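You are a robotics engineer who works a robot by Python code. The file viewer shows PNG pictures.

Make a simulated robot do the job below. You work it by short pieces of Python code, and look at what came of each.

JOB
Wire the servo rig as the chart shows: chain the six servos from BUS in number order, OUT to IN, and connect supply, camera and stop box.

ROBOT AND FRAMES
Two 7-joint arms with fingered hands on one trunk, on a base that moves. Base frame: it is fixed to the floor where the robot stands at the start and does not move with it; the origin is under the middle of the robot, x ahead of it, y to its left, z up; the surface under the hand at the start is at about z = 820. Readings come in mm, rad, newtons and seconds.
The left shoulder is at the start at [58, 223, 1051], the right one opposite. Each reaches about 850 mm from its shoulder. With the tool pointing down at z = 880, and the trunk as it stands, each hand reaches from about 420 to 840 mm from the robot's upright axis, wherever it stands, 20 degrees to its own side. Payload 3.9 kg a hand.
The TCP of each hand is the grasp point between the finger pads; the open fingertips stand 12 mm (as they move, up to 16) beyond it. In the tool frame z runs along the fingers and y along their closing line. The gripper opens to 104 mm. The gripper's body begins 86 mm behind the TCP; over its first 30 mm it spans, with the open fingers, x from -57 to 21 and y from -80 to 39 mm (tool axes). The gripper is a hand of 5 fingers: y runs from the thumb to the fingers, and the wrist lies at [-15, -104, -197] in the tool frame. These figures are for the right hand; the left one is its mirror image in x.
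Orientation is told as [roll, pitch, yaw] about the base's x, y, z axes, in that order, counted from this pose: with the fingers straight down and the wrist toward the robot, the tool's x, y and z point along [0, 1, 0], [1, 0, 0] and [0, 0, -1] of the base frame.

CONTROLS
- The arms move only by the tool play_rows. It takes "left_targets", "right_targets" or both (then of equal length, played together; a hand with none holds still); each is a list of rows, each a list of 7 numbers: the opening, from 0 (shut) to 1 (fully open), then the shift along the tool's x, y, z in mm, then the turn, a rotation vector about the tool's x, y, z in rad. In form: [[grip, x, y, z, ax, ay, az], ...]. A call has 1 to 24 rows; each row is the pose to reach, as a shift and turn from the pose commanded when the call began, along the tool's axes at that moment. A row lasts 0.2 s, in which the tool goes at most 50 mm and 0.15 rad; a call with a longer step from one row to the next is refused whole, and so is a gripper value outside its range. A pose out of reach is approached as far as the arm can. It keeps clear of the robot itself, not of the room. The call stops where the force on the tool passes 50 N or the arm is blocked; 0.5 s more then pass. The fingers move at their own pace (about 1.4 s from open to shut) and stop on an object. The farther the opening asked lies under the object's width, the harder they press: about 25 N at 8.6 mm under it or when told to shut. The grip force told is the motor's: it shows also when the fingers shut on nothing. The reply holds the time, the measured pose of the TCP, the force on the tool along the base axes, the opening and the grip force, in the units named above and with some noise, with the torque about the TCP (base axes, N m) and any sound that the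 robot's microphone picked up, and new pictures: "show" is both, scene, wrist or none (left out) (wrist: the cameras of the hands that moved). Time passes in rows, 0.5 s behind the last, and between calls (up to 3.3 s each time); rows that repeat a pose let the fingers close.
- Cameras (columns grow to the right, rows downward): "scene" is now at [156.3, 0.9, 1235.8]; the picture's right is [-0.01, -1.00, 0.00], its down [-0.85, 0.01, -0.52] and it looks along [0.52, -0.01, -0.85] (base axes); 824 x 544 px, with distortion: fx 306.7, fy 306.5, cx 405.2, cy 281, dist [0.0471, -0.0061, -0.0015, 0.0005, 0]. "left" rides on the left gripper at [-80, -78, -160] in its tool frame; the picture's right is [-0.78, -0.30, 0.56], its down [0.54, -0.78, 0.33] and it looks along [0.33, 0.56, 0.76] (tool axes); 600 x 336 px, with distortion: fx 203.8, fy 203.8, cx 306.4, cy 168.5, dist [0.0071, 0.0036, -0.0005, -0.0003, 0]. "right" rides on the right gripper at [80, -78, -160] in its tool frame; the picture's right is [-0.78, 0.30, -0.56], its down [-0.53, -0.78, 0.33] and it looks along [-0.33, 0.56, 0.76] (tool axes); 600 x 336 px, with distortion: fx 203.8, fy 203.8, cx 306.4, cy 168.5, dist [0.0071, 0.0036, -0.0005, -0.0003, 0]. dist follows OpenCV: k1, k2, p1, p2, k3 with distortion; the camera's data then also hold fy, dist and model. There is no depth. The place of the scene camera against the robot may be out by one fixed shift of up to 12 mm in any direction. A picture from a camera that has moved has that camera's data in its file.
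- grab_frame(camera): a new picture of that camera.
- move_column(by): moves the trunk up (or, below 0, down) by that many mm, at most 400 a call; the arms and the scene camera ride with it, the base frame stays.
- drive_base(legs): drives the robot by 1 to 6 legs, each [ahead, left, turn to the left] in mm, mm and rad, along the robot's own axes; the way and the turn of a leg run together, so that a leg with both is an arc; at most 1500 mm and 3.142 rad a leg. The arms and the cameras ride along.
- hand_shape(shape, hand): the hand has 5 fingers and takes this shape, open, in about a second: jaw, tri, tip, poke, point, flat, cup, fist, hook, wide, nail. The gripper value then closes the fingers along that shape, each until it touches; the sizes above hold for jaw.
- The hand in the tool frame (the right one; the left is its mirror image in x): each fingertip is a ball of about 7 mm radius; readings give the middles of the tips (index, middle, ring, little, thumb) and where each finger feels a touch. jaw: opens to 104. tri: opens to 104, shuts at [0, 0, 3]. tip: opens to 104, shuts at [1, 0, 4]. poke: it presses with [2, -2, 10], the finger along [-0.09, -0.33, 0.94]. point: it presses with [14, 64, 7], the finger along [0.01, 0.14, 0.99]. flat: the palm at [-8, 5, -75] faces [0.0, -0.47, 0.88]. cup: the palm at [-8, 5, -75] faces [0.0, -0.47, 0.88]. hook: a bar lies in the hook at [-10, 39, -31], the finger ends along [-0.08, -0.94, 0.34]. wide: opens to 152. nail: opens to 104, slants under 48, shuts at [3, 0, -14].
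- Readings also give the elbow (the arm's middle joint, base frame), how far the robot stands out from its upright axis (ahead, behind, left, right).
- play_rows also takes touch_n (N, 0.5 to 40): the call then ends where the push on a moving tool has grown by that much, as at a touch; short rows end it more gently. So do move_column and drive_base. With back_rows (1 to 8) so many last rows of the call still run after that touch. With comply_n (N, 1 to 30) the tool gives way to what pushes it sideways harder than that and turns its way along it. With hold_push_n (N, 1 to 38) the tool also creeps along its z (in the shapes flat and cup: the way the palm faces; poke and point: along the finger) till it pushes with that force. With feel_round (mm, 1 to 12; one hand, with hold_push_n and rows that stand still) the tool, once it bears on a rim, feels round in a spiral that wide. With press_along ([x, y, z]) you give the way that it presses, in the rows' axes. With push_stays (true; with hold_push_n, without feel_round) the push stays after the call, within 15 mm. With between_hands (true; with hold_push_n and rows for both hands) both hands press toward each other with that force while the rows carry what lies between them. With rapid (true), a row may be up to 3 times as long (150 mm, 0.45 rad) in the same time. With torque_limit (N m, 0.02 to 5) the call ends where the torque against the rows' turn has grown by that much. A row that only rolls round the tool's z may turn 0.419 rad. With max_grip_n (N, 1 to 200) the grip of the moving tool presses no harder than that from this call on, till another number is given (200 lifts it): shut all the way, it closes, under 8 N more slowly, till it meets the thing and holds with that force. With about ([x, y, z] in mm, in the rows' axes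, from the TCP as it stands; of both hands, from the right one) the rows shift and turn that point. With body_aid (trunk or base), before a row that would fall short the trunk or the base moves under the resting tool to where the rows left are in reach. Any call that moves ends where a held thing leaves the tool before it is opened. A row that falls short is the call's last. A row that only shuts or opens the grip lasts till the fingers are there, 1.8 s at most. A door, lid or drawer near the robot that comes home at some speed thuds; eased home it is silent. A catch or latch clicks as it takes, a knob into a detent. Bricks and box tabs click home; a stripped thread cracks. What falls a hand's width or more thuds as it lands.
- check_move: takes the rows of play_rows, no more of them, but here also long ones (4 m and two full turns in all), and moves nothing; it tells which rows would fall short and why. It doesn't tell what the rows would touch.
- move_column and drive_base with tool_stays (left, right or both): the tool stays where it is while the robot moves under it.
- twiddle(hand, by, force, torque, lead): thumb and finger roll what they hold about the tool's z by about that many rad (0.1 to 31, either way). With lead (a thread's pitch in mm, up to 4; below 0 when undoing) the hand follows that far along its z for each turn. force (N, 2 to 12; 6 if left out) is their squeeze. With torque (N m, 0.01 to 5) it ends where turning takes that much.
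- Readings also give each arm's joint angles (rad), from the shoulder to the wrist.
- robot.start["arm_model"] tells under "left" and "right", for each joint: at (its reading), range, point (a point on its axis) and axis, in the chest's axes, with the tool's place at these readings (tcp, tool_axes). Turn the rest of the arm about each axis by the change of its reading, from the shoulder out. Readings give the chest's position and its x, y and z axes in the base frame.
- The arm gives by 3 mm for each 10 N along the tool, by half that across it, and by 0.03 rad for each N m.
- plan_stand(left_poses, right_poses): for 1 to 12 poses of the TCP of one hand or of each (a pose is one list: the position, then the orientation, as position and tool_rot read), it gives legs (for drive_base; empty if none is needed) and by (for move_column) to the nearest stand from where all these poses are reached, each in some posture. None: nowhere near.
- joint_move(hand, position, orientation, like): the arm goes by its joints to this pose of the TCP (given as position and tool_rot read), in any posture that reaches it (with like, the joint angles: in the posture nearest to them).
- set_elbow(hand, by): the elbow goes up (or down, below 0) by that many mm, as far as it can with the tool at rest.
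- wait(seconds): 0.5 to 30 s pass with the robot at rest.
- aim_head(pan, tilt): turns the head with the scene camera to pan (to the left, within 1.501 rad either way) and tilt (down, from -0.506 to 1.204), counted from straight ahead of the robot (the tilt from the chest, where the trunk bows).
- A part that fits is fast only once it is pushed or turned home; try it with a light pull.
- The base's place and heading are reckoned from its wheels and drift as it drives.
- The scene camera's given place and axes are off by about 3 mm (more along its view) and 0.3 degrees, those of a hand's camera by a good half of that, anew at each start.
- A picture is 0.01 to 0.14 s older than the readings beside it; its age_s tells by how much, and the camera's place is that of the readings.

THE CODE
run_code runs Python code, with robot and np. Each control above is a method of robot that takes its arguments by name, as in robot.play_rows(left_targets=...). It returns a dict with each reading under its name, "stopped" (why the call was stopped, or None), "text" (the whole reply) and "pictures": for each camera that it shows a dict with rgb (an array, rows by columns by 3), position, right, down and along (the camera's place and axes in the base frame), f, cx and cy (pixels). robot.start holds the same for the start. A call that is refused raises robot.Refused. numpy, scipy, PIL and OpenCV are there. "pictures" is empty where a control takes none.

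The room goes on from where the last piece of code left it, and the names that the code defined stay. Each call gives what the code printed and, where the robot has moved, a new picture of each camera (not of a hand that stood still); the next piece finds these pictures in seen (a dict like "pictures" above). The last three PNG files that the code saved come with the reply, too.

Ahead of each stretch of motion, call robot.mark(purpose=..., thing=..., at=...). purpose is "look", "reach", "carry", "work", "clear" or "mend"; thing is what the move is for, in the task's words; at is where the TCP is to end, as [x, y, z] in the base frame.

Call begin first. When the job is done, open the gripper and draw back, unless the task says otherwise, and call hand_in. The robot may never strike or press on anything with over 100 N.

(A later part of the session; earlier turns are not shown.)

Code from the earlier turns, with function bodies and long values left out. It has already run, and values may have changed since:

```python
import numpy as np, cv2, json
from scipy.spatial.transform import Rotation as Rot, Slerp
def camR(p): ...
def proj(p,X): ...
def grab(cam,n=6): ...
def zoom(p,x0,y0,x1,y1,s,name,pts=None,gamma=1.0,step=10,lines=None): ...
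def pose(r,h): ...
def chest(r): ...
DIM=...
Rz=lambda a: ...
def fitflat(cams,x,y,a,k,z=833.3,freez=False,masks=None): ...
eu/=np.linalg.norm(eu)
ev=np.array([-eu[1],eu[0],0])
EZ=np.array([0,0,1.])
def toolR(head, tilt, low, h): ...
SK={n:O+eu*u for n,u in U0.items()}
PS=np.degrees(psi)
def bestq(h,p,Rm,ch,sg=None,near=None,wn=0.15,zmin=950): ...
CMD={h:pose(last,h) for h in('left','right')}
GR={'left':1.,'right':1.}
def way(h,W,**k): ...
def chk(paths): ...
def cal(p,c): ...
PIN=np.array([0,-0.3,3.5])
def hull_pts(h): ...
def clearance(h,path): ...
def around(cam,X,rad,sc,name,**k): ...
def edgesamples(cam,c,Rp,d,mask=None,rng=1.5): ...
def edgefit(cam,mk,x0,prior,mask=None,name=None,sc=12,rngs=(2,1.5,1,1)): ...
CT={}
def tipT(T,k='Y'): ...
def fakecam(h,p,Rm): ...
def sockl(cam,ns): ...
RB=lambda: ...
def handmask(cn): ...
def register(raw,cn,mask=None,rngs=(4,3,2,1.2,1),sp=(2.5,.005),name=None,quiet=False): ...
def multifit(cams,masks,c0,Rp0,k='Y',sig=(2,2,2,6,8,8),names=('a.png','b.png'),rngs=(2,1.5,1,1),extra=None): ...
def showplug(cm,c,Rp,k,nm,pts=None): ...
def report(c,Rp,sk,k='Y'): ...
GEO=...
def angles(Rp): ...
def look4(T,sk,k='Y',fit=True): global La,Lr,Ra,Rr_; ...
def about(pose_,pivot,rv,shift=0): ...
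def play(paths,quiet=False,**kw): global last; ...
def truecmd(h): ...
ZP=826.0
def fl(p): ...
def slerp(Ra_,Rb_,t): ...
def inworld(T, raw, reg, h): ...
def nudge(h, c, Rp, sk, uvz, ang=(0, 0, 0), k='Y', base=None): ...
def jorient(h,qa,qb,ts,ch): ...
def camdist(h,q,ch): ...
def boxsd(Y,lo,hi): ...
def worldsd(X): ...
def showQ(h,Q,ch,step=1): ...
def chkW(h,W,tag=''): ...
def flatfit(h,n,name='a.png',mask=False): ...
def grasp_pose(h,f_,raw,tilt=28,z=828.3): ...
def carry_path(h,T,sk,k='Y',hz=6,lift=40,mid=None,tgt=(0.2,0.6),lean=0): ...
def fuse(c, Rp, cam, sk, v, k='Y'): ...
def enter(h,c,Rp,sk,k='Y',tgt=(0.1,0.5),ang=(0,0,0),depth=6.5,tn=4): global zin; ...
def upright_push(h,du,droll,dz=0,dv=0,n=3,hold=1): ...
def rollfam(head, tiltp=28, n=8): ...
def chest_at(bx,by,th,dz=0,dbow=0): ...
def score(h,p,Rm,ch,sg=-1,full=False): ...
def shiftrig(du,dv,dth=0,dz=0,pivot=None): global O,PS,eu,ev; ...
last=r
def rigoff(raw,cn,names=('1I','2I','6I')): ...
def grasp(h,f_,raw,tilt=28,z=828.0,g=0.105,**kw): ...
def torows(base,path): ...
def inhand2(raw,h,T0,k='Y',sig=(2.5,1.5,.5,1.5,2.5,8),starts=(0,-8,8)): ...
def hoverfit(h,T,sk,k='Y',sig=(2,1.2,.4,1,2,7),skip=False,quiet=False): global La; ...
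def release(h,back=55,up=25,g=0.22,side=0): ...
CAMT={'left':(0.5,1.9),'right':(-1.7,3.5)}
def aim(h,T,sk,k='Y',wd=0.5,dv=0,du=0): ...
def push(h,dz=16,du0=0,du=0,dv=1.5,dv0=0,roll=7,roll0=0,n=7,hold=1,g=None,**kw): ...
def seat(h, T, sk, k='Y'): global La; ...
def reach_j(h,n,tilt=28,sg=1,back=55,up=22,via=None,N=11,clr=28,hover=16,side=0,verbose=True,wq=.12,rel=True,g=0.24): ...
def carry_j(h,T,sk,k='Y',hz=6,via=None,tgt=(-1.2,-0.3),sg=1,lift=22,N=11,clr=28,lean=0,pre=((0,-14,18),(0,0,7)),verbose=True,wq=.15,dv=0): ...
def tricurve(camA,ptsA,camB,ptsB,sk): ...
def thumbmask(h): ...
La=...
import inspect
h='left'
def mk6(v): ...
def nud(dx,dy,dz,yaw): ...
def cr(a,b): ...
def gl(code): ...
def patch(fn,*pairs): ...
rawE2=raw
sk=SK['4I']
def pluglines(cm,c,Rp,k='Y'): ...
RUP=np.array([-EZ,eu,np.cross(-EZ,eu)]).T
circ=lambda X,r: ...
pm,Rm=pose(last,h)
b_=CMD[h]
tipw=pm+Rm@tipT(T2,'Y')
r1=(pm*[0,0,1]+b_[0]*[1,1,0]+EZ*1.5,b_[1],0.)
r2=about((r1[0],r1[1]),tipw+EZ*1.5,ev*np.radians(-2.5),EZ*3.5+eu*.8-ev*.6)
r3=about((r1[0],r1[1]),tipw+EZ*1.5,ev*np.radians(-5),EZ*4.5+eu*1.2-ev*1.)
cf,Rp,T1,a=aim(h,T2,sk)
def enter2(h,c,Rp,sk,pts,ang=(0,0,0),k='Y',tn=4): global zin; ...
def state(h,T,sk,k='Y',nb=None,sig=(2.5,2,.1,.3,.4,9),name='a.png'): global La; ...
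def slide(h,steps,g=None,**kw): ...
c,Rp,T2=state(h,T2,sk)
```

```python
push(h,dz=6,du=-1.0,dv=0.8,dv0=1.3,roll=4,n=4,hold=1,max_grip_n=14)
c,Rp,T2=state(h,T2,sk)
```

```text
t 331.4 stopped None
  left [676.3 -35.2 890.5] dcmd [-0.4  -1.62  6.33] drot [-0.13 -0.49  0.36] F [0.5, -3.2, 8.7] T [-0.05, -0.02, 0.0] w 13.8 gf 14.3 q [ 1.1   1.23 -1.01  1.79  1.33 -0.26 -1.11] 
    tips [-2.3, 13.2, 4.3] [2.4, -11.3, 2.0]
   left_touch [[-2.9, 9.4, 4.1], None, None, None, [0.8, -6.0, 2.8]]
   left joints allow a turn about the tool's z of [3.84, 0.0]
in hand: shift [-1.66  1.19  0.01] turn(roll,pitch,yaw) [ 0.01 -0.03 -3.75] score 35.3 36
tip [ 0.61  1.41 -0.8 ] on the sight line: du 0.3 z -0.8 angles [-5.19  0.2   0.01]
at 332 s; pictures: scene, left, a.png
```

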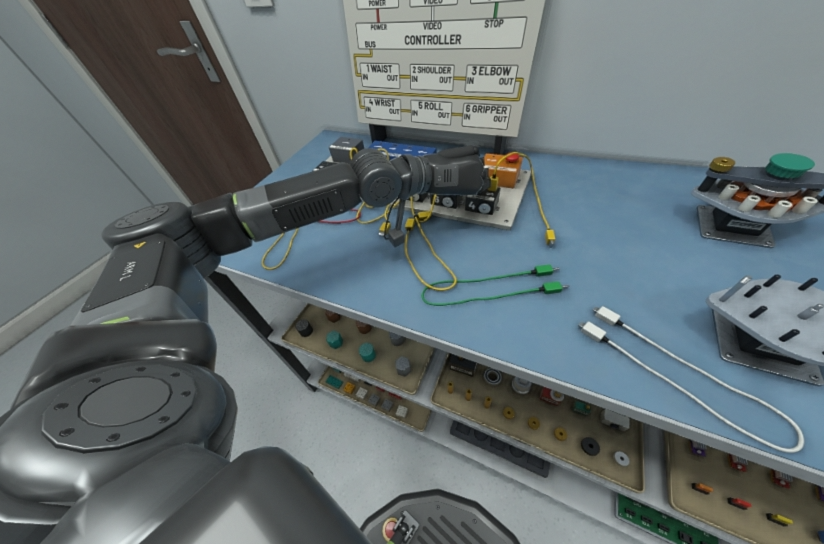

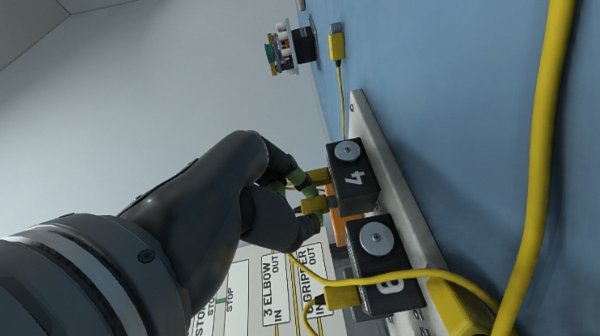

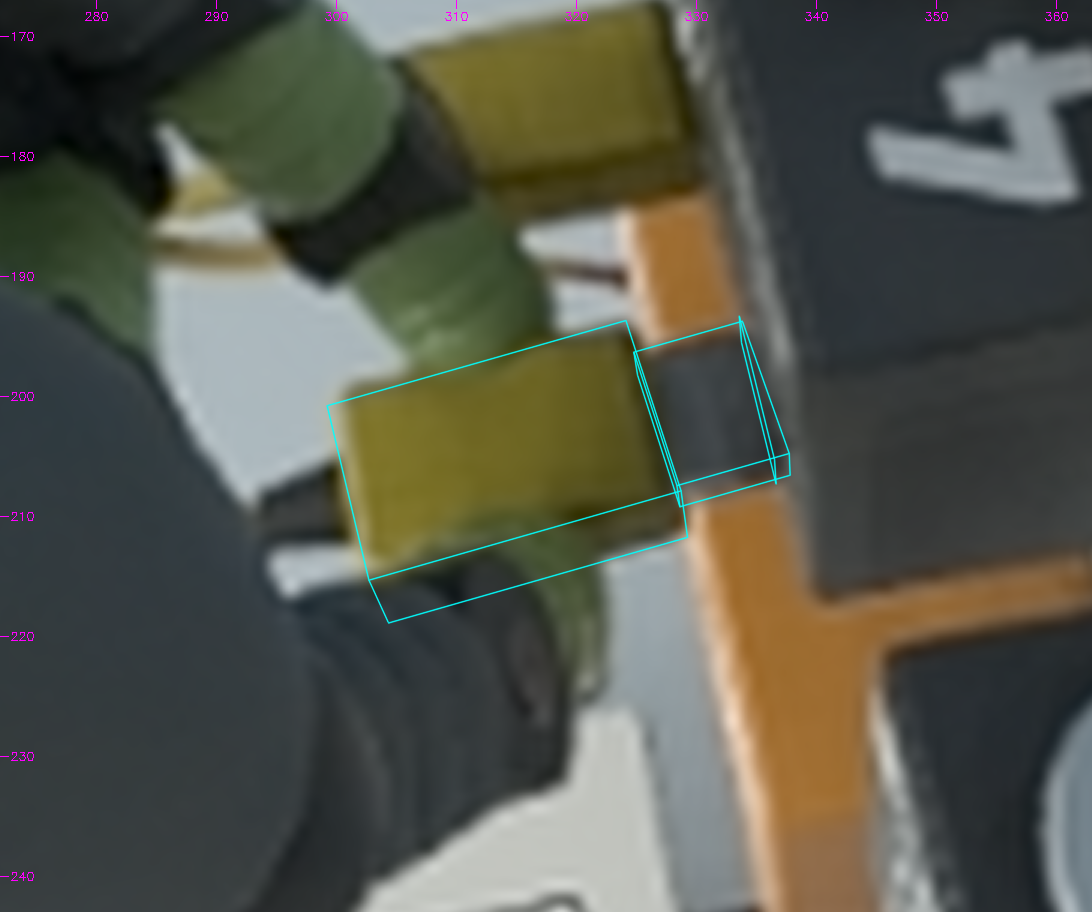

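```python
raw=grab(h,12); A=register(raw,h,sp=(1.5,.003))
print(GEO)
def fitat(cam,o,x0,mask=None,k='Y',skip=False,sg=(3,3,.3)):
    d=DIM[k]; d['skipnose']=skip
    def mk_(x):
        Rp=Rot.from_rotvec(ev*x[2]).as_matrix()@RUP
        return o+eu*x[0]+EZ*x[1]-Rp[:,0]*(d['L']/2+d['nl']),Rp,d
    x0=np.array(x0,float); x,sd,e,N=edgefit(cam,mk_,x0,lambda x:(x-x0)/np.array(sg),mask=mask,rngs=(2,1.2,1,1)); d['skipnose']=False
    print('tip u,z',x[:2],'lean',np.degrees(x[2]).round(1),'sd',sd,N); return mk_(x)[:2]
cN,RN=fitat(A,SK['4O'],(0,-9.2,0),skip=True)
for l0 in(0,-.05): cH,RH=fitat(A,sk,(-.5,-1,l0),mask=thumbmask(h))
zoom(A,290,160,350,222,16,'a.png',lines=pluglines(A,cH,RH)+pluglines(A,cN,RN),gamma=.8)
zoom(A,290,160,350,222,16,'b.png',gamma=.6)
```

```text
register left N 191 med 0.20299999999999999 shift(u,v,z) [ 0.35  1.21 -2.27] turn mrad [ 0.57 -1.04  3.62]
[-13.41  43.41 -36.29  10.32 -32.68 -11.85  40.71 -34.47 -24.88   6.38  62.67 121.41  64.31  74.54 -29.08  39.24  75.53 244.37 280.43 329.25 363.63 441.84
  74.9   76.02  86.8    2.11]
tip u,z [-0.31 -9.77] lean -0.9 sd [0.28 0.12 0.01] 59
tip u,z [-0.4  -1.11] lean -2.9 sd [0.15 0.1  0.01] 48
tip u,z [-0.39 -1.07] lean -2.9 sd [0.15 0.1  0.01] 47
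at 332 s; pictures: a.png, b.png
```

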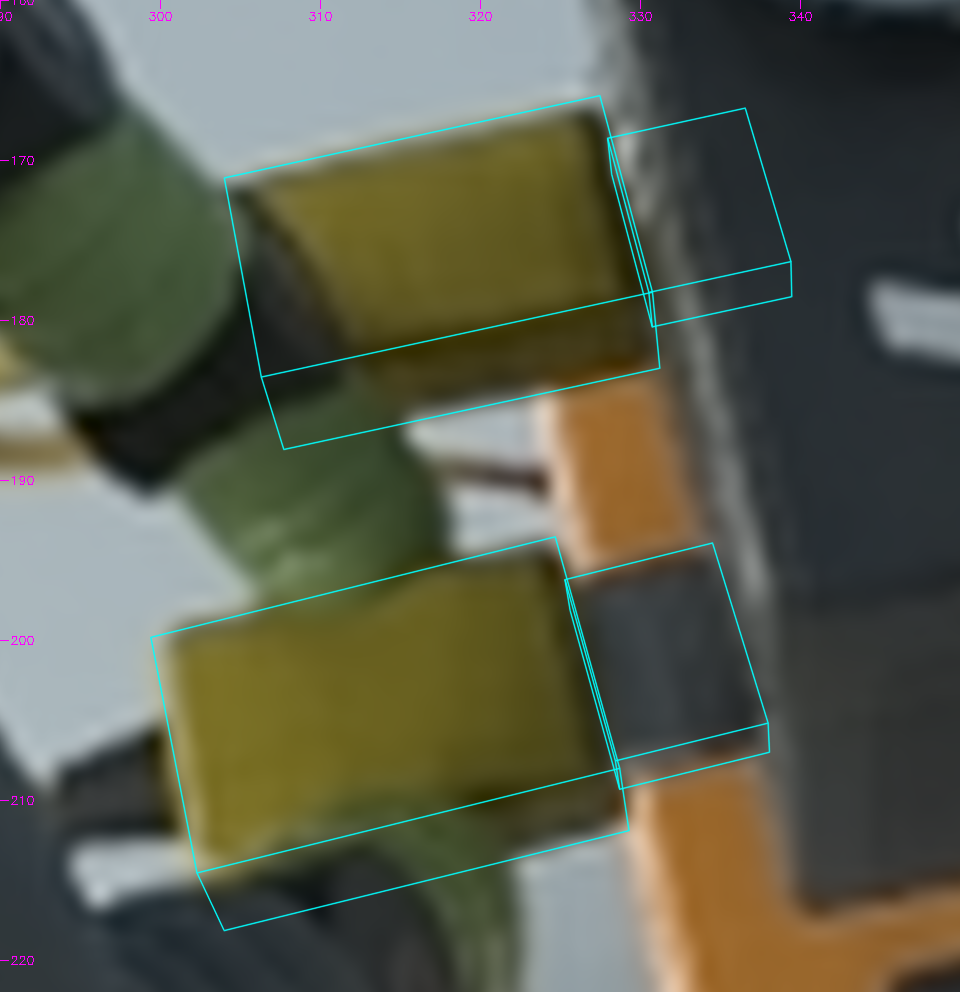

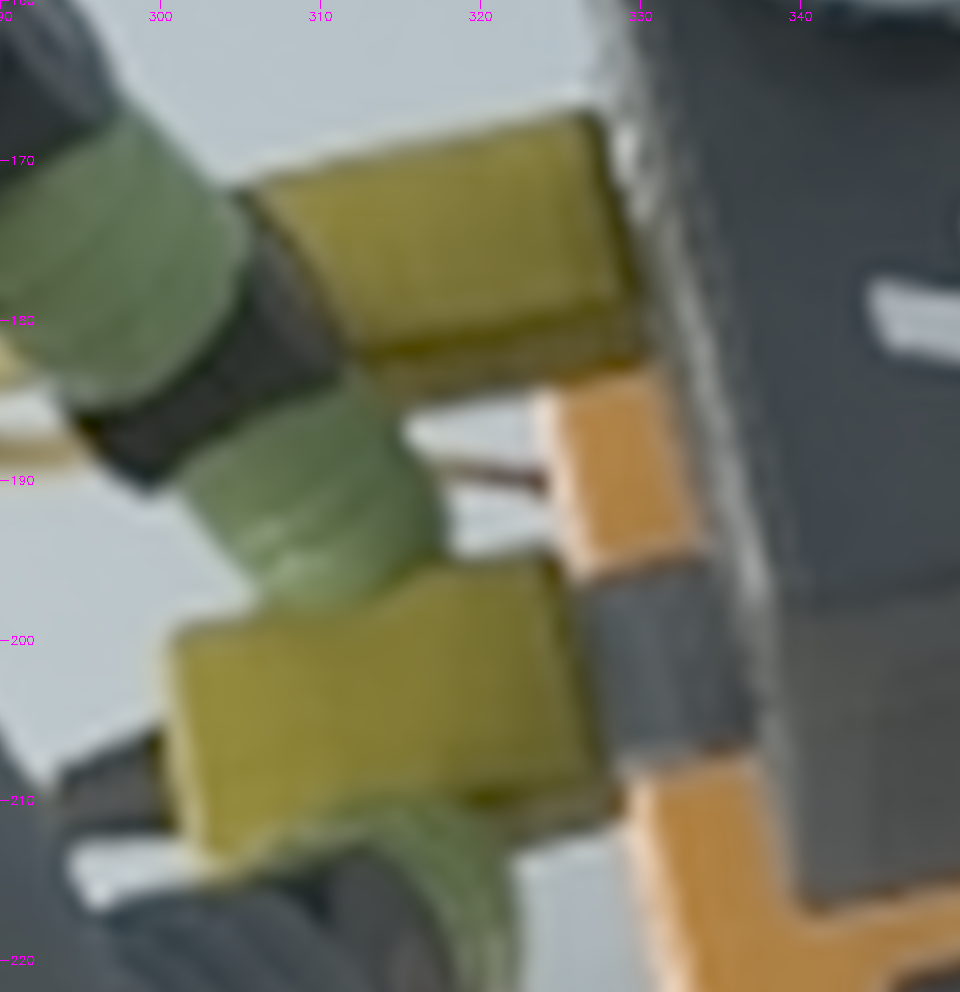

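```python
import linecache
keys=sorted([k for k in linecache.cache if k.startswith('code')],key=lambda s:int(s[4:])); print(len(keys),keys[:3],keys[-3:])
out=[]
for k_ in keys[:135]:
    L_=linecache.cache[k_][2]; s=''.join(L_)
    if any(w in s for w in('play(','push(','enter(','play_rows')) and 'def ' not in s[:0]:
        ls=[l.strip()[:210] for l in L_ if any(w in l for w in('mark(','push(','enter(','feel_round','touch_n','hold_push','#')) and not l.startswith(('def','    '))]
        out.append(k_+': '+' || '.join(x.replace('robot.mark','mk').replace('purpose=','').replace('thing=','') for x in ls))
print('\n'.join(out)[:15000])
```

```text
188 ['code0', 'code1', 'code2'] ['code185', 'code186', 'code187']
code17: mk("reach", "yellow lead plug for servo 1 OUT", at=[520,135,836])
code21: r=play({h:way(h,[(tcp_for(pin,Rg,825)-err,)],v=2,ease=False)},touch_n=2)
code22: 
code24: mk("carry", "yellow lead plug for servo 1 OUT", at=list(map(float,SK['1O']+EZ*14)))
code28: mk("work", "yellow lead plug into servo 1 OUT", at=list(map(float,tg(-9)))) || r=play({h:way(h,[(p0-EZ*1.5,),(p0-EZ*12,)],v=1.2,ease=False,rnd=0)},touch_n=2.5); print(rel(h,TA,sk))
code29: r=play({h:[(CMD[h][0],CMD[h][1],0.)]*4},hold_push_n=10,feel_round=3,press_along=down(h)); print(rel(h,TA,sk));
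code30: mk("mend", "yellow lead plug into servo 1 OUT", at=list(map(float,tg(5))))
code38: mk("work", "yellow lead plug into servo 1 OUT", at=list(map(float,SK['1O']+EZ*14)))
code39: r=play({h:way(h,[(p0-EZ*0.8,),(p0-EZ*14,)],v=1.0,ease=False,rnd=0)},touch_n=2.5); print(rel(h,TB,sk))
code43: 
code44: r=play({h:way(h,[(p0-EZ*0.8,),(p0-EZ*13,)],v=0.9,ease=False,rnd=0)},touch_n=4); print(rel(h,TC,sk))
code46: 
code48: mk("mend", "yellow lead plug into servo 1 OUT", at=list(map(float,CMD['left'][0]+EZ*5))) || mk("look", "plug nose over servo 1 OUT, from the side", at=list(map(float,p)))
code51: mk("work", "yellow lead plug into servo 1 OUT", at=list(map(float,g[0]-EZ*12)))
code52: 
code53: 
code54: 
code55: 
code56: r=play({'left':way('left',[(p0+eu*1.0-EZ*4,),(p0+eu*1.8-EZ*15+ev*1.0,)],v=1.2,ease=False,rnd=0)},max_grip_n=20,touch_n=13); print(rel('left',TD,sk))
code57: mk("mend", "yellow lead plug into servo 1 OUT", at=list(map(float,g[0])))
code58: # true commanded pose (my record was reset too early) || mk("work", "yellow lead plug into servo 1 OUT", at=list(map(float,p0-EZ*6)))
code59: 
code60: 
code61: mk("mend", "yellow lead plug into servo 1 OUT", at=[603,229,880])
code62: mk("work", "yellow lead plug into servo 1 OUT", at=list(map(float,pin_at(sk,32,Rc))))
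code63: 
code64: r=play({'left':pa},touch_n=20); look5(sk); print(RB()@(pose(last,'left')[0]+pose(last,'left')[1]@PIN-sk))
code65: mk("mend", "yellow lead plug into servo 1 OUT", at=list(map(float,pin_at(sk,37,Rc))))
code66: 
code67: mk("work", "yellow lead plug into servo 1 OUT", at=list(map(float,pin_at(sk,31,Rc))))
code68: 
code78: mk("clear","yellow lead's plug in servo 1 OUT",at=list(map(float,pL[7][0])))
code80: mk("reach","yellow lead's plug (for servo 5 OUT)",at=fl(pg))
code81: 
code82: mk("mend","yellow lead's plug (for servo 5 OUT)",at=fl(pg-EZ*2.4))
code85: mk("carry","yellow lead's plug to servo 5 OUT",at=fl(ph-EZ*9.5))
code86: mk("work","yellow lead's plug into servo 5 OUT",at=fl(pose(last,h)[0]-EZ*11.5)) || play({h:pth},touch_n=4)
code87: 
code88: 
code99: mk("reach","yellow lead's plug (for servo 4 OUT); left hand lets go of 5 OUT",at=fl(pg))
code100: 
code102: mk("mend","yellow lead's plug (for servo 4 OUT)",at=fl(CMD[h][0]))
code104: 
code106: mk("carry","yellow lead's plug to servo 4 OUT",at=fl(pth[-1][0]-EZ*15))
code107: mk("work","yellow lead's plug into servo 4 OUT",at=fl(pose(last,h)[0]-EZ*16)) || enter(h,cf,Rp,sk,ang=(-2.2,0,0))
code108: push(h,dz=13.5,du=2.0,dv=1.0,dv0=-0.7,roll=6,roll0=2.5)
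code109: upright_push(h,-3.0,-6,dz=2,dv=0.7,n=4)
code116: mk("clear","yellow lead's plug in servo 4 OUT",at=fl(pR[-1][0]))
code120: mk("reach","yellow lead's plug (for servo 2 IN)",at=fl(pg))
code121: 
code124: mk("carry","yellow lead's plug to servo 2 IN",at=fl(pth[-1][0]-EZ*15))
code125: mk("work","yellow lead's plug into servo 2 IN",at=fl(pose(last,h)[0]-EZ*16)) || enter(h,cf,Rp,sk,tgt=(0.3,0.5),ang=(1,0,0),depth=7)
code127: 
code128: push(h,dz=14,du=0.5,dv=1.3,roll=2.5,g=0.0,n=7,max_grip_n=13)
code129: upright_push(h,-4.0,-3,dz=1.5,dv=0.3,n=4)
code130: upright_push(h,-1.5,-1,dz=3.5,dv=-0.8,n=3)
code131: mk("clear","yellow lead's plug in servo 2 IN",at=fl(w2[0]))
code133:
at 332 s; pictures: none, as the robot has not moved
```

```python
A_=register(rawE2,'left',rngs=(3,2,1.2,1),sp=(3,.005)); c0=cal(rawE2,'left'); D_=camR(A_)@camR(c0).T
X=np.array([541.86,-131.24,826]); print('plug point maps to',A_['position']+D_@(X-c0['position'])-X)
for cm,nm in((c0,'cal'),(A_,'reg')):
    f3,e=fitflat([cm],541.9,-131.2,-71,'Y',z=ZP,freez=True,masks=[thumbmask(h)]); print(nm,f3,e)
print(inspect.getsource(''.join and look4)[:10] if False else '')
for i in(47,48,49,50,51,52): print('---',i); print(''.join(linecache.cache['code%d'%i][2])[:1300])
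```

```text
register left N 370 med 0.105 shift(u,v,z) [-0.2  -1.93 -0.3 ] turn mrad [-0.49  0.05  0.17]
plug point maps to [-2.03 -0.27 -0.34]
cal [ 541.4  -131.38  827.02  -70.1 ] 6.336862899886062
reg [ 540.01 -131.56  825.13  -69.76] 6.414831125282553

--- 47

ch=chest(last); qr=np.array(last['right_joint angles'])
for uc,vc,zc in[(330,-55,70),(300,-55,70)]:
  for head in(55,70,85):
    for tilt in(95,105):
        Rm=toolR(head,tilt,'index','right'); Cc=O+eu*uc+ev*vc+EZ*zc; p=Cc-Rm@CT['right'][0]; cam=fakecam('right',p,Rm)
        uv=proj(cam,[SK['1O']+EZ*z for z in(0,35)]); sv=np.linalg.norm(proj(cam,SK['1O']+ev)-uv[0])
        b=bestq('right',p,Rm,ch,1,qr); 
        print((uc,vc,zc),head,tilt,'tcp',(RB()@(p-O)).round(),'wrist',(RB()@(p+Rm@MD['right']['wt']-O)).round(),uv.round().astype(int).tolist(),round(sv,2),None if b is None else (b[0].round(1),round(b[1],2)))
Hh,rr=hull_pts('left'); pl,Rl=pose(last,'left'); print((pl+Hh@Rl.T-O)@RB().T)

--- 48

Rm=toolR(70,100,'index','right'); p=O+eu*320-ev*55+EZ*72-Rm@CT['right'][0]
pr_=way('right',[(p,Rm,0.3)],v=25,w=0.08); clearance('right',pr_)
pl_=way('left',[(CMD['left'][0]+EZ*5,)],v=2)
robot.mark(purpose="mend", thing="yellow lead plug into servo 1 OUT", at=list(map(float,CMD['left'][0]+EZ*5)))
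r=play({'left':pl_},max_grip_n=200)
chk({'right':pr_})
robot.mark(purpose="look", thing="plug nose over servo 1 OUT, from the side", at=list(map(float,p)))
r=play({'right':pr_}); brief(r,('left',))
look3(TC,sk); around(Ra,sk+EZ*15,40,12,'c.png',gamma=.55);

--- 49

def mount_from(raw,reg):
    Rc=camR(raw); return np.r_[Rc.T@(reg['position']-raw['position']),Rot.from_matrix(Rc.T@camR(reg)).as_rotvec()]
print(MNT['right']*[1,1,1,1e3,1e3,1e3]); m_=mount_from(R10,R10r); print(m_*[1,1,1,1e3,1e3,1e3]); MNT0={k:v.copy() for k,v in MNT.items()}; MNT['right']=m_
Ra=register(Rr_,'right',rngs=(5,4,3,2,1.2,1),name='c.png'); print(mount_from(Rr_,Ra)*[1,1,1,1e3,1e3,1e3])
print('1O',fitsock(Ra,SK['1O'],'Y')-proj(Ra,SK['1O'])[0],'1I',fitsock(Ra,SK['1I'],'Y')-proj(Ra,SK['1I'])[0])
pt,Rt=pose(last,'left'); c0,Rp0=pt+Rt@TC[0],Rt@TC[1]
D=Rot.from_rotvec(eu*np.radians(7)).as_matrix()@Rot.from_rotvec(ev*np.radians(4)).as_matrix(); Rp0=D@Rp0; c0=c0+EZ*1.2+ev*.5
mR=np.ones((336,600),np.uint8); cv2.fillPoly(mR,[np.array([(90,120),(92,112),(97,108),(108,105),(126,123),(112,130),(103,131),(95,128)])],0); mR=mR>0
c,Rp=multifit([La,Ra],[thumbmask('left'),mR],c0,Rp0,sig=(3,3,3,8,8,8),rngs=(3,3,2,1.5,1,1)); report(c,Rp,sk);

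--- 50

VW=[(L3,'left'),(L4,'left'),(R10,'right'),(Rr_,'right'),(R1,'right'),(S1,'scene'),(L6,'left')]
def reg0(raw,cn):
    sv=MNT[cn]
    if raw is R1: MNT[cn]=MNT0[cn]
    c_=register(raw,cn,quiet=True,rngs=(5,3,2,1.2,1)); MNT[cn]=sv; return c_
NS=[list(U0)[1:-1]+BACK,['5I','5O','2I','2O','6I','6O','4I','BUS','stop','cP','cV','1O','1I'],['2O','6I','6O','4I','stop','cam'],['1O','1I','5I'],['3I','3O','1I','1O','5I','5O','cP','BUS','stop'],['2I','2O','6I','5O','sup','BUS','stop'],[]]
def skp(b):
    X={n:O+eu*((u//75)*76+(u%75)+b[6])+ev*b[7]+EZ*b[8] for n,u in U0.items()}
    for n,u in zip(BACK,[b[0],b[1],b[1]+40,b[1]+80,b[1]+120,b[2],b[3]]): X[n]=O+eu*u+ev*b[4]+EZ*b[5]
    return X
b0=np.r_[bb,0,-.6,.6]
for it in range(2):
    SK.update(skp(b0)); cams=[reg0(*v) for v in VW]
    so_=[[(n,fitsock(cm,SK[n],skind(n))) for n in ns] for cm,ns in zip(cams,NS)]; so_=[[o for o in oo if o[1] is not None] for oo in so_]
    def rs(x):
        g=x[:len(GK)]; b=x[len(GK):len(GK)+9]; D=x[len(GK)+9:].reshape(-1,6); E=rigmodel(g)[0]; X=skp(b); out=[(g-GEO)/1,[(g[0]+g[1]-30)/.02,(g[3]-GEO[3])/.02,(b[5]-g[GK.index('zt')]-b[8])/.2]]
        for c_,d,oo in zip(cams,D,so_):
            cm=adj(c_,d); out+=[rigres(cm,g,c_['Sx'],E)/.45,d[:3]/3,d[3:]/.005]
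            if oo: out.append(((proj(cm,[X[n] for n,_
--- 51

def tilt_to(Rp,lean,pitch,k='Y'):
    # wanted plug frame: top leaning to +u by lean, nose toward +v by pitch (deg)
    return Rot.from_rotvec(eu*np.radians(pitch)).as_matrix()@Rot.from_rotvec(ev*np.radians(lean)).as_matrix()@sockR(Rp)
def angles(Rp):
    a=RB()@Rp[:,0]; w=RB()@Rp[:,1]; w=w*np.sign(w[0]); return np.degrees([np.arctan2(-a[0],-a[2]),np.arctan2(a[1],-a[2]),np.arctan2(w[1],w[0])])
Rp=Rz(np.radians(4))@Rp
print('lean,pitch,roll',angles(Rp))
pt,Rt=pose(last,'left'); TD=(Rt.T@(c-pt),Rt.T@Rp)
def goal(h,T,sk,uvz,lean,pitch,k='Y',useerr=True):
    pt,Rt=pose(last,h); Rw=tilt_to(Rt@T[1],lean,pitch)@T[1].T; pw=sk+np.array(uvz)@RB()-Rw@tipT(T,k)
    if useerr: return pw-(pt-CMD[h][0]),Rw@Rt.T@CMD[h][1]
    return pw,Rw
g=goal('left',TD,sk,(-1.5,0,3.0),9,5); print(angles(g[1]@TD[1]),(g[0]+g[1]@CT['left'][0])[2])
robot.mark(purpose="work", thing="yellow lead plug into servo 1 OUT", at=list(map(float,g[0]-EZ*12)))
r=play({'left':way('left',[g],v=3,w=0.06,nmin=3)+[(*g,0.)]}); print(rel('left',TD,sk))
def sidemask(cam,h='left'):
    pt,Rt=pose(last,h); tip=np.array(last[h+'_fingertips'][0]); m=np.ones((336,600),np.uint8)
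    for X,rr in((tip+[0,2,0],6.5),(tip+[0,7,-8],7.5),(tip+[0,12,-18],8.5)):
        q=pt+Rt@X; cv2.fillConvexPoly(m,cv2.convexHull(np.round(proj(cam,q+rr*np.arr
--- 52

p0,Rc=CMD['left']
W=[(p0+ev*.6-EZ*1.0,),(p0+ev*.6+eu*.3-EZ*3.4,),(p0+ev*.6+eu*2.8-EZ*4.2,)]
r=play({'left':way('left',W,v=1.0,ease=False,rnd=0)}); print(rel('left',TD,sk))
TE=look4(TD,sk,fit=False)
at 332 s; pictures: none, as the robot has not moved
```

```python
def sidelook(sk,hold='left',ds=(130,160,200),als=(48,58,66),zs=(25,50),heads=range(-10,81,15),tilts=(70,85,100),top=8):
    o='right' if hold=='left' else 'left'; s_=1 if o=='right' else -1
    ch=chest(last); qr=np.array(last[o+'_joint angles']); Hl,rl=hull_pts(hold); pl,Rl=pose(last,hold); Hl=np.r_[pl+Hl@Rl.T,[pl]]; rl=np.r_[rl,22]
    Hh,rr=hull_pts(o); Hh=np.r_[Hh,[[0,0,0]]]; rr=np.r_[rr,28]; hm=handmask(o); out=[]
    for d in ds:
      for al in als:
        for zc in zs:
          for head in heads:
            for tilt in tilts:
                Rm=toolR(PS+s_*head,tilt,'index',o); Cc=sk+s_*eu*d*np.sin(np.radians(al))-ev*d*np.cos(np.radians(al))+EZ*zc; p=Cc-Rm@CT[o][0]; cam=fakecam(o,p,Rm)
                if (sk-Cc)@cam['along']<40: continue
                uv=proj(cam,[sk,sk+EZ*35,sk+ev]); 
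                if not((uv[:,0]>25).all() and (uv[:,0]<575).all() and (uv[:,1]>20).all() and (uv[:,1]<316).all()): continue
                if not all(hm[int(b),int(a)] for a,b in uv): continue
                X=p+Hh@Rm.T; c1=(np.linalg.norm(X[:,None]-Hl[None],axis=2)-rr[:,None]-rl[None]).min(); c2=(worldsd(X)-rr).min()
                if c1<45 or c2<22: continue
                out.append((np.linalg.norm(uv[2]-uv[0]),d,al,zc,head,tilt,c1,c2,p,Rm,uv[0]))
    out.sort(key=lambda x:-x[0]); res=[]
    for x in out[:60]:
        b=bestq(o,x[8],x[9],ch,None,qr)
        if b is None or b[1]<.2: continue
        print(np.round(x[:8],2),x[8].round(),x[10].round(),b[0],round(b[1],2),round(camdist(o,b[0],ch))); res.append(x)
        if len(res)>=top: break
    return res
res=sidelook(sk,top=16)
```

```text
at 332 s; pictures: none, as the robot has not moved
```

```python
def sidelook(sk,hold='left',ds=(130,170,220),als=(48,58,68),zs=(30,55,85),heads=range(-25,96,15),tilts=(55,70,85,100,115),lows=('index','little'),top=8,cm=40):
    o='right' if hold=='left' else 'left'; s_=1 if o=='right' else -1
    ch=chest(last); qr=np.array(last[o+'_joint angles']); Hl,rl=hull_pts(hold); pl,Rl=pose(last,hold); Hl=np.r_[pl+Hl@Rl.T,[pl]]; rl=np.r_[rl,22]
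    Hh,rr=hull_pts(o); Hh=np.r_[Hh,[[0,0,0]]]; rr=np.r_[rr,22]; hm=handmask(o); out=[]; why=np.zeros(4,int)
    for low in lows:
     for d in ds:
      for al in als:
        for zc in zs:
          for head in heads:
            for tilt in tilts:
                Rm=toolR(PS+s_*head,tilt,low,o); Cc=sk+s_*eu*d*np.sin(np.radians(al))-ev*d*np.cos(np.radians(al))+EZ*zc; p=Cc-Rm@CT[o][0]; cam=fakecam(o,p,Rm)
                if (sk-Cc)@cam['along']<40: continue
                uv=proj(cam,[sk,sk+EZ*20,sk+ev]); 
                if not((uv[:,0]>20).all() and (uv[:,0]<580).all() and (uv[:,1]>15).all() and (uv[:,1]<321).all()): why[0]+=1; continue
                if not all(hm[int(b),int(a)] for a,b in uv): why[1]+=1; continue
                X=p+Hh@Rm.T; c1=(np.linalg.norm(X[:,None]-Hl[None],axis=2)-rr[:,None]-rl[None]).min(); c2=(worldsd(X)-rr).min()
                if c1<cm or c2<18: why[2]+=1; continue
                out.append((np.linalg.norm(uv[2]-uv[0]),d,al,zc,head,tilt,c1,c2,p,Rm,uv[0],low))
    out.sort(key=lambda x:-x[0]); res=[]; print(why,len(out))
    for x in out[:260]:
        b=bestq(o,x[8],x[9],ch,None,qr,zmin=900)
        if b is None or b[1]<.15: continue
        print(len(res),np.round(x[:8],2),x[11],x[8].round(),x[10].round(),b[0],round(b[1],2),round(camdist(o,b[0],ch))); res.append(x)
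        if len(res)>=top: break
    return res
res=sidelook(sk,top=16)
```

```text
[975 143 700   0] 35
0 [  1.67 220.    68.    30.    50.   115.    65.3   41.11] index [ 631. -122. 1039.] [45. 82.] [ 1.53 -0.07 -1.4   0.74  0.13  1.05 -0.51] 0.33 106
1 [  1.45 220.    68.    85.    50.   100.    66.73  95.96] index [ 645.  -93. 1061.] [46. 91.] [ 1.67 -0.16 -1.4   0.61 -0.06  1.01 -0.13] 0.24 106
2 [  1.36 220.    58.    30.    35.   115.    59.09  41.11] index [ 629. -113. 1039.] [74. 65.] [ 1.45  0.03 -1.33  1.11  0.18  0.57 -0.71] 0.43 106
3 [  1.31 220.    68.    30.    35.   115.    66.85  41.11] index [ 666. -121. 1039.] [124.  33.] [ 1.48 -0.03 -1.33  0.89  0.15  0.72 -0.65] 0.37 106
4 [  1.25 220.    68.    85.    35.   100.    69.    95.96] index [ 688.  -96. 1061.] [110.  36.] [ 1.66 -0.11 -1.4   0.76 -0.05  0.66 -0.18] 0.3 106
5 [  1.23 220.    68.    30.     5.    85.    63.11  40.68] index [ 785. -128.  964.] [289.  21.] [ 1.59 -0.19 -1.4   0.64 -0.68  0.17  0.47] 0.21 106
6 [  1.22 220.    58.    85.    35.   100.    62.9   95.96] index [ 650.  -88. 1061.] [70. 72.] [ 1.6  -0.04 -1.33  1.01 -0.2   0.49 -0.09] 0.36 106
7 [  1.19 220.    58.    30.   -10.    70.    69.17  36.97] index [ 788. -158.  919.] [320.  22.] [ 1.61 -0.18 -1.46  0.74 -2.32  0.32  2.37] 0.22 106
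8 [  1.19 220.    68.    55.    20.   100.    53.31  65.96] index [ 728. -111. 1031.] [198.  16.] [ 1.54 -0.1  -1.27  0.84 -0.24  0.35 -0.19] 0.3 106
9 [  1.18 220.    58.    85.    20.   100.    63.65  95.96] index [ 691. -102. 1061.] [128.  17.] [ 1.56 -0.04 -1.27  1.07 -0.52  0.19  0.13] 0.36 106
10 [  1.16 220.    58.    30.    20.   115.    56.12  41.11] index [ 663. -121. 1039.] [146.  18.] [ 1.63  0.04 -1.66  1.18 -1.93 -0.49  1.6 ] 0.44 106
11 [  1.14 220.    58.    85.     5.    85.    60.82  80.2 ] index [ 748. -120. 1019.] [212.  21.] [ 1.86 -0.11 -1.79  0.94 -0.57 -0.06  0.85] 0.3 106
12 [  1.13 220.    68.    55.    35.   100.    47.73  65.96] index [ 688.  -96. 1031.] [152.  69.] [ 1.61 -0.11 -1.4   0.74 -0.05  0.67 -0.24] 0.29 106
13 [  1.12 220.    68.    85.    20.    85.    56.02  75.43] index [ 747.  -98. 1019.] [203.  42.] [ 1.71 -0.21 -1.46  0.58 -0.36  0.46  0.29] 0.19 106
14 [  1.09 220.    48.    30.    20.   115.    48.32  41.11] index [ 628. -106. 1039.] [100.  49.] [ 1.62  0.05 -1.66  1.31 -1.69 -0.46  1.32] 0.45 106
15 [  1.09 220.    68.    30.    20.   100.    43.27  40.96] index [ 728. -111. 1006.] [224.  43.] [ 1.49 -0.1  -1.27  0.82 -0.19  0.37 -0.28] 0.3 106
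at 332 s; pictures: none, as the robot has not moved
```

```python
x=res[1]; pR,RR_=x[8],x[9]
CMD['right']=(truecmd('right'),CMD['right'][1]); a_,Ra_=CMD['right']
pr=way('right',[(a_*.45+pR*.55+EZ*25,slerp(Ra_,RR_,.5)),(pR,RR_)],v=42,w=.12,rnd=60); clearance('right',pr)
CMD[h]=(truecmd(h),CMD[h][1]); b_=CMD[h]; pv_=b_[0]+b_[1]@PIN
pl=[(*about(b_,pv_,ev*np.radians(3*t),(EZ*6.3+eu*.8-ev*.6)*t),0.) for t in(.3,.6,1)]
r_=chk({'right':pr})
if 'every row' in r_['text']:
    robot.mark(purpose='look',thing='plug nose at servo 4 IN, from the side',at=pR.tolist())
    play({'right':pr,h:pl})
    grab('right',2); Rr_=grab('right',10); Ra=register(Rr_,'right',rngs=(5,3,2,1.2,1),sp=(3,.005),name='c.png')
    Lr=grab(h,8); La=register(Lr,h,sp=(1.5,.003))
    cH,RH=fitat(La,sk,(-.5,-1,-.05),mask=thumbmask(h))
    around(Ra,sk+EZ*15+eu*10,50,10,'a.png',lines=pluglines(Ra,cH,RH)+pluglines(Ra,cN,RN)+sockl(Ra,['4I']),gamma=.6)
    around(Ra,sk+EZ*15+eu*10,50,10,'b.png',gamma=.5)
```

```text
min clearance [106. 165. 185. 261. 246. 233. 272. 209. 200. 209. 260. 164.]
15 rows: every row is in reach
right fingertips at the last pose, as now bent (base frame): [[629.0, -80.0, 1060.0], [627.0, -137.0, 1059.0], [624.0, -149.0, 1075.0], [622.0, -156.0, 1084.0], [663.0, -98.0, 1060.0]]
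t 335.8 stopped None
  right [ 643.6  -92.1 1058.2] dcmd [-1.41  0.47 -2.33] drot [-0.07  0.16 -0.  ] F [0.3, 0.9, 0.2] T [-0.01, 0.0, 0.01] w 26.3 gf 0.0 q [ 1.62 -0.13 -1.25  0.69 -0.25  0.98 -0.06] 
    tips [0.1, 19.3, 2.7] [0.0, -19.5, 3.7]
  left [676.6 -31.6 891.4] dcmd [0.5  3.   1.09] drot [ 0.09 -0.27  0.09] F [0.0, 0.3, 1.8] T [-0.02, 0.0, 0.0] w 13.8 gf 14.1 q [ 1.13  1.22 -1.01  1.8   1.27 -0.33 -1.09] 
    tips [-1.4, 11.9, 3.7] [-4.7, -14.3, 2.5]
   left_touch [[-0.4, 7.7, 4.2], None, None, None, [-2.0, -7.6, 2.3]]
   left joints allow a turn about the tool's z of [1.571, -1.571]
   right joints allow a turn about the tool's z of [1.92, -1.745]
register right N 247 med 0.1505 shift(u,v,z) [0.94 0.52 0.41] turn mrad [-1.32 -2.32  0.88]
register left N 214 med 0.196 shift(u,v,z) [ 1.15  1.14 -0.66] turn mrad [3.3  0.15 2.11]
tip u,z [-1.87 -0.57] lean -1.2 sd [0.25 0.1  0.01] 33
at 336 s; pictures: scene, right, left, c.png, a.png, b.png
```

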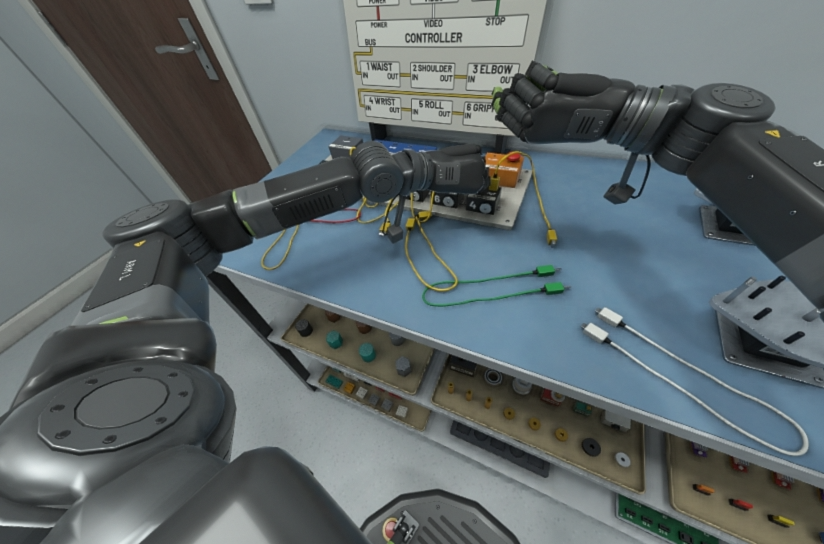

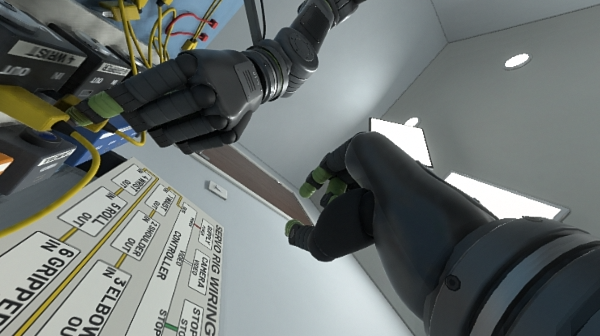

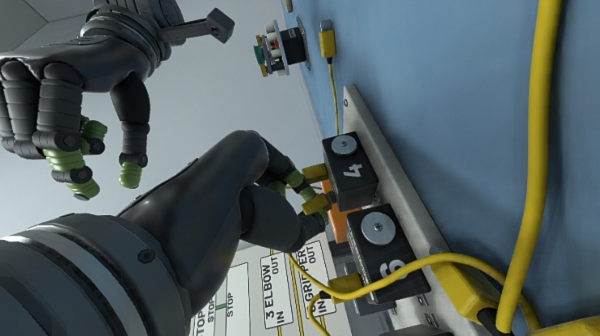

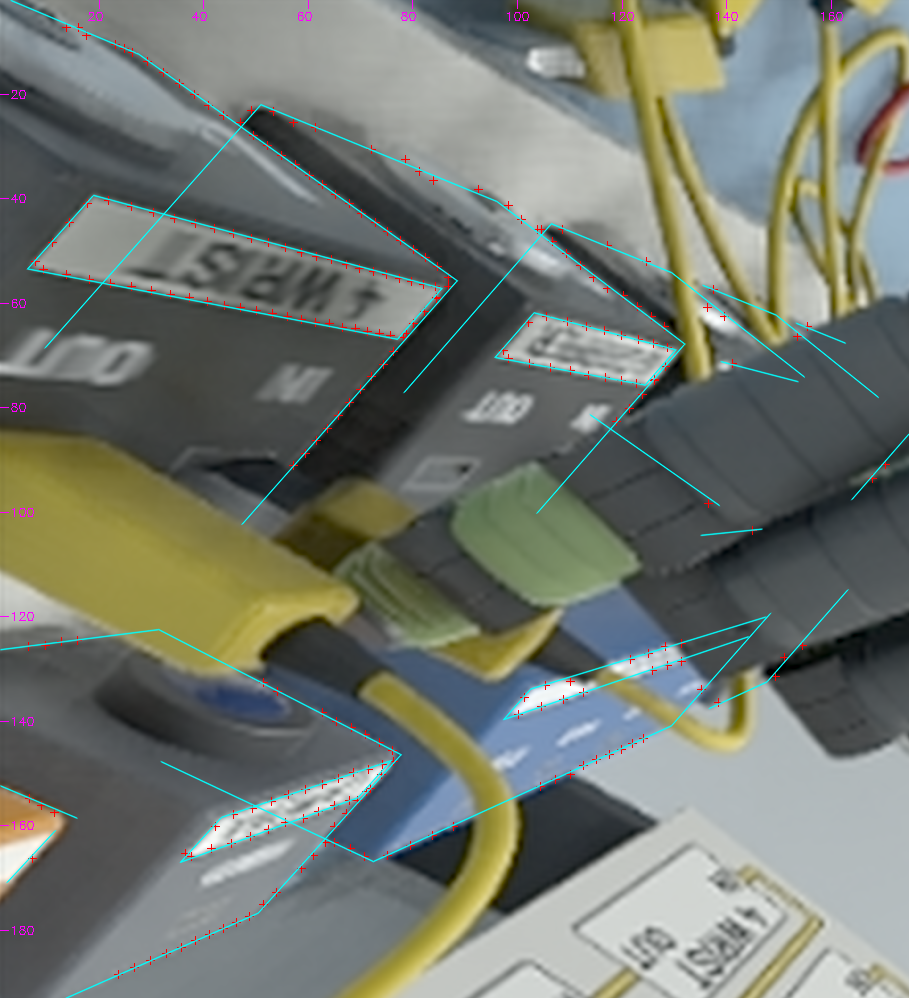

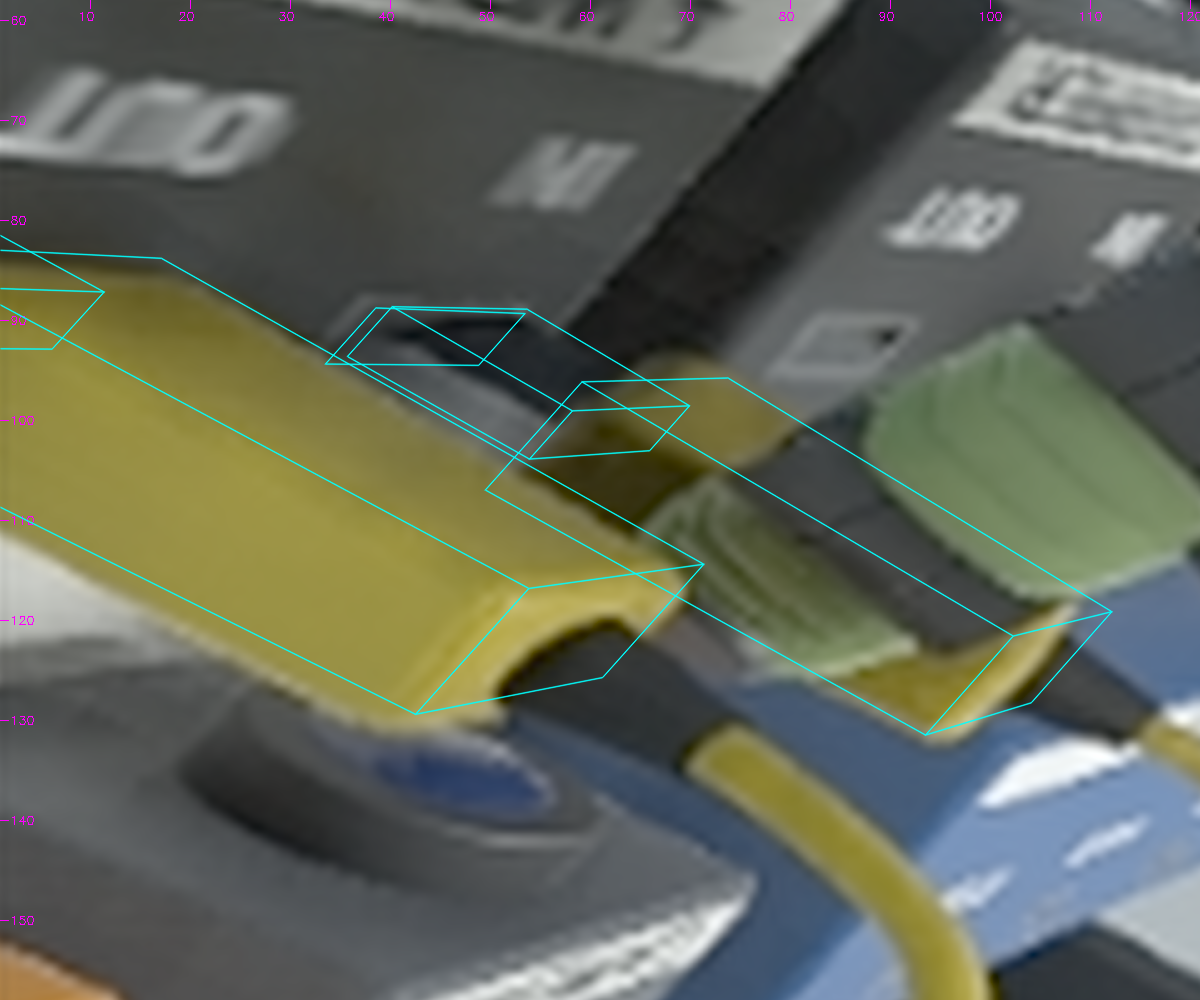

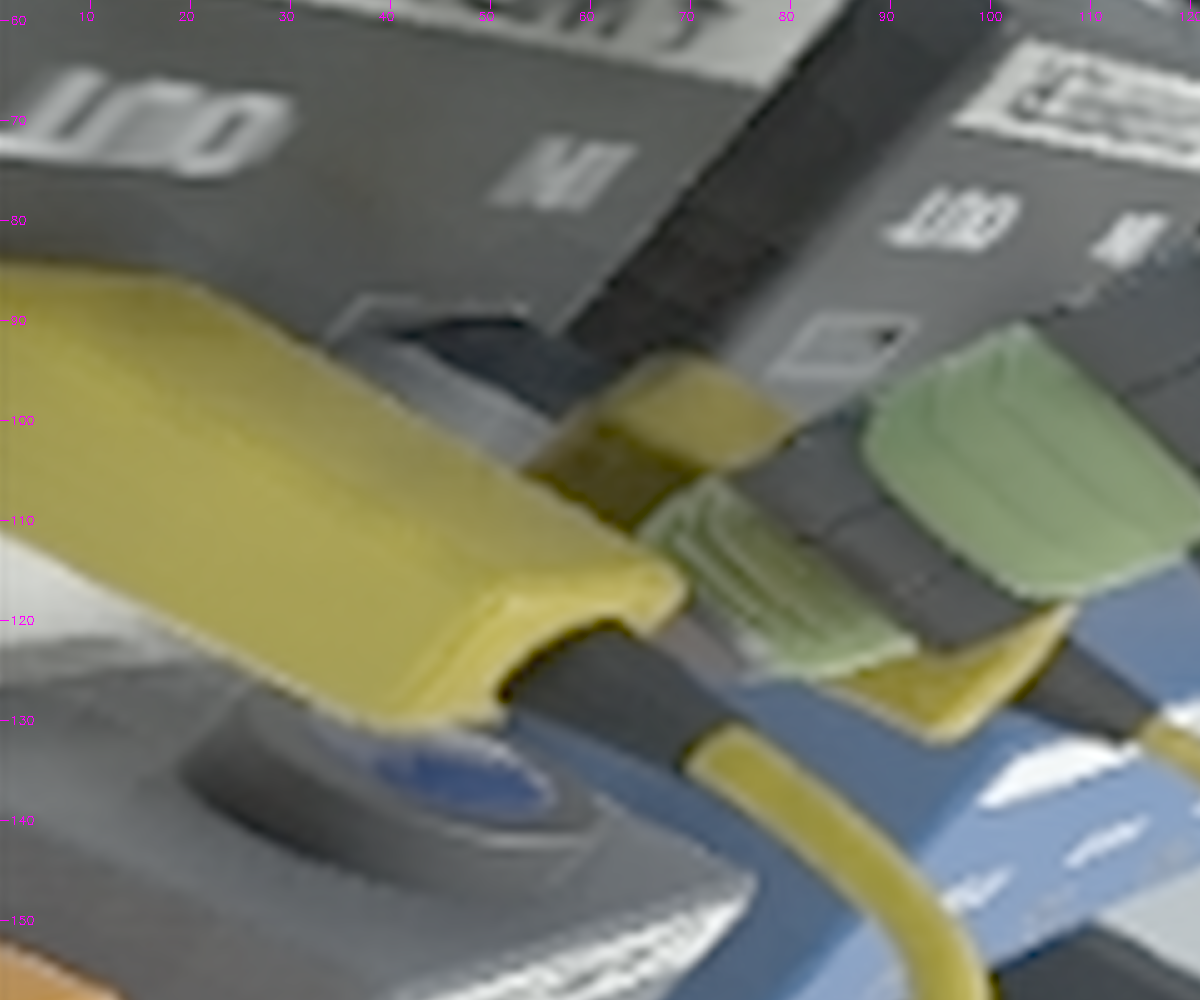

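```python
zoom(La,285,165,350,225,15,'c.png',gamma=.55)
mR=np.ones((336,600),np.uint8)
cv2.fillPoly(mR,[np.array([(0,80),(20,84),(71,114),(71,120),(50,133),(0,115)]),np.array([(63,110),(72,103),(80,98),(104,88),(125,105),(109,117),(97,125),(80,128),(66,122)])],0); mR=mR>0
best=None
for ro in(0,12,-12,25,-25):
    Rp0=Rz(np.radians(ro))@RH
    c_f,Rp_f=multifit([La,Ra],[thumbmask(h),mR],cH,Rp0,sig=(3,3,3,12,6,6),rngs=(3,2,1.5,1,1),names=(None,None))
    sc=sum(q[4] for cm,m in((La,thumbmask(h)),(Ra,mR)) for q in edgesamples(cm,c_f,Rp_f,DIM['Y'],m,.6)); print(ro,angles(Rp_f),round(sc,1)); report(c_f,Rp_f,sk,'Y')
    if best is None or sc>best[0]: best=(sc,c_f,Rp_f)
_,c_f,Rp_f=best; showplug(La,c_f,Rp_f,'Y','a.png'); around(Ra,sk+EZ*15+eu*10,50,10,'b.png',lines=pluglines(Ra,c_f,Rp_f)+sockl(Ra,['4I']),gamma=.6);
```

```text
shift [ 0.78 -2.82 -0.84] [0.06 0.13 0.1 ] turn [-5.44 -0.73 10.94] [0.57 0.36 0.43] [47, 79]
0 [-12.2   -0.21   5.61] 95.7
tip rel socket (u,v,z) [-0.55  0.76 -0.92] axis [ 0.21 -0.   -0.98] width dir [0.97 0.1  0.21]
shift [ 0.83 -2.59 -1.43] [0.06 0.12 0.1 ] turn [ 6.44 -2.2  10.79] [0.57 0.36 0.42] [45, 80]
12 [-12.2   -0.28   5.67] 96.5
tip rel socket (u,v,z) [-0.56  0.76 -0.97] axis [ 0.21 -0.01 -0.98] width dir [0.97 0.1  0.21]
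shift [ 0.86 -2.11 -1.46] [0.07 0.17 0.09] turn [ 0.63 -5.15  6.91] [0.84 0.31 0.5 ] [42, 45]
-12 [ -6.89  -6.8  -12.33] 64.0
tip rel socket (u,v,z) [-1.5  -0.7  -1.17] axis [ 0.12 -0.12 -0.99] width dir [ 0.97 -0.21  0.14]
shift [ 0.63 -1.46 -2.21] [0.07 0.12 0.11] turn [20.   -4.11  7.47] [0.62 0.42 0.49] [36, 74]
25 [-9.36 -1.53  5.09] 80.2
tip rel socket (u,v,z) [-1.05  0.82 -0.93] axis [ 0.16 -0.03 -0.99] width dir [0.98 0.09 0.16]
shift [ 0.74 -1.78 -1.44] [0.07 0.28 0.53] turn [-3.21 -6.33  6.9 ] [4.14 0.57 0.49] [45, 40]
-25 [ -4.98  -9.1  -21.39] 67.8
tip rel socket (u,v,z) [-1.48 -1.38 -0.99] axis [ 0.09 -0.16 -0.98] width dir [ 0.92 -0.36  0.14]
at 336 s; pictures: c.png, a.png, b.png
```

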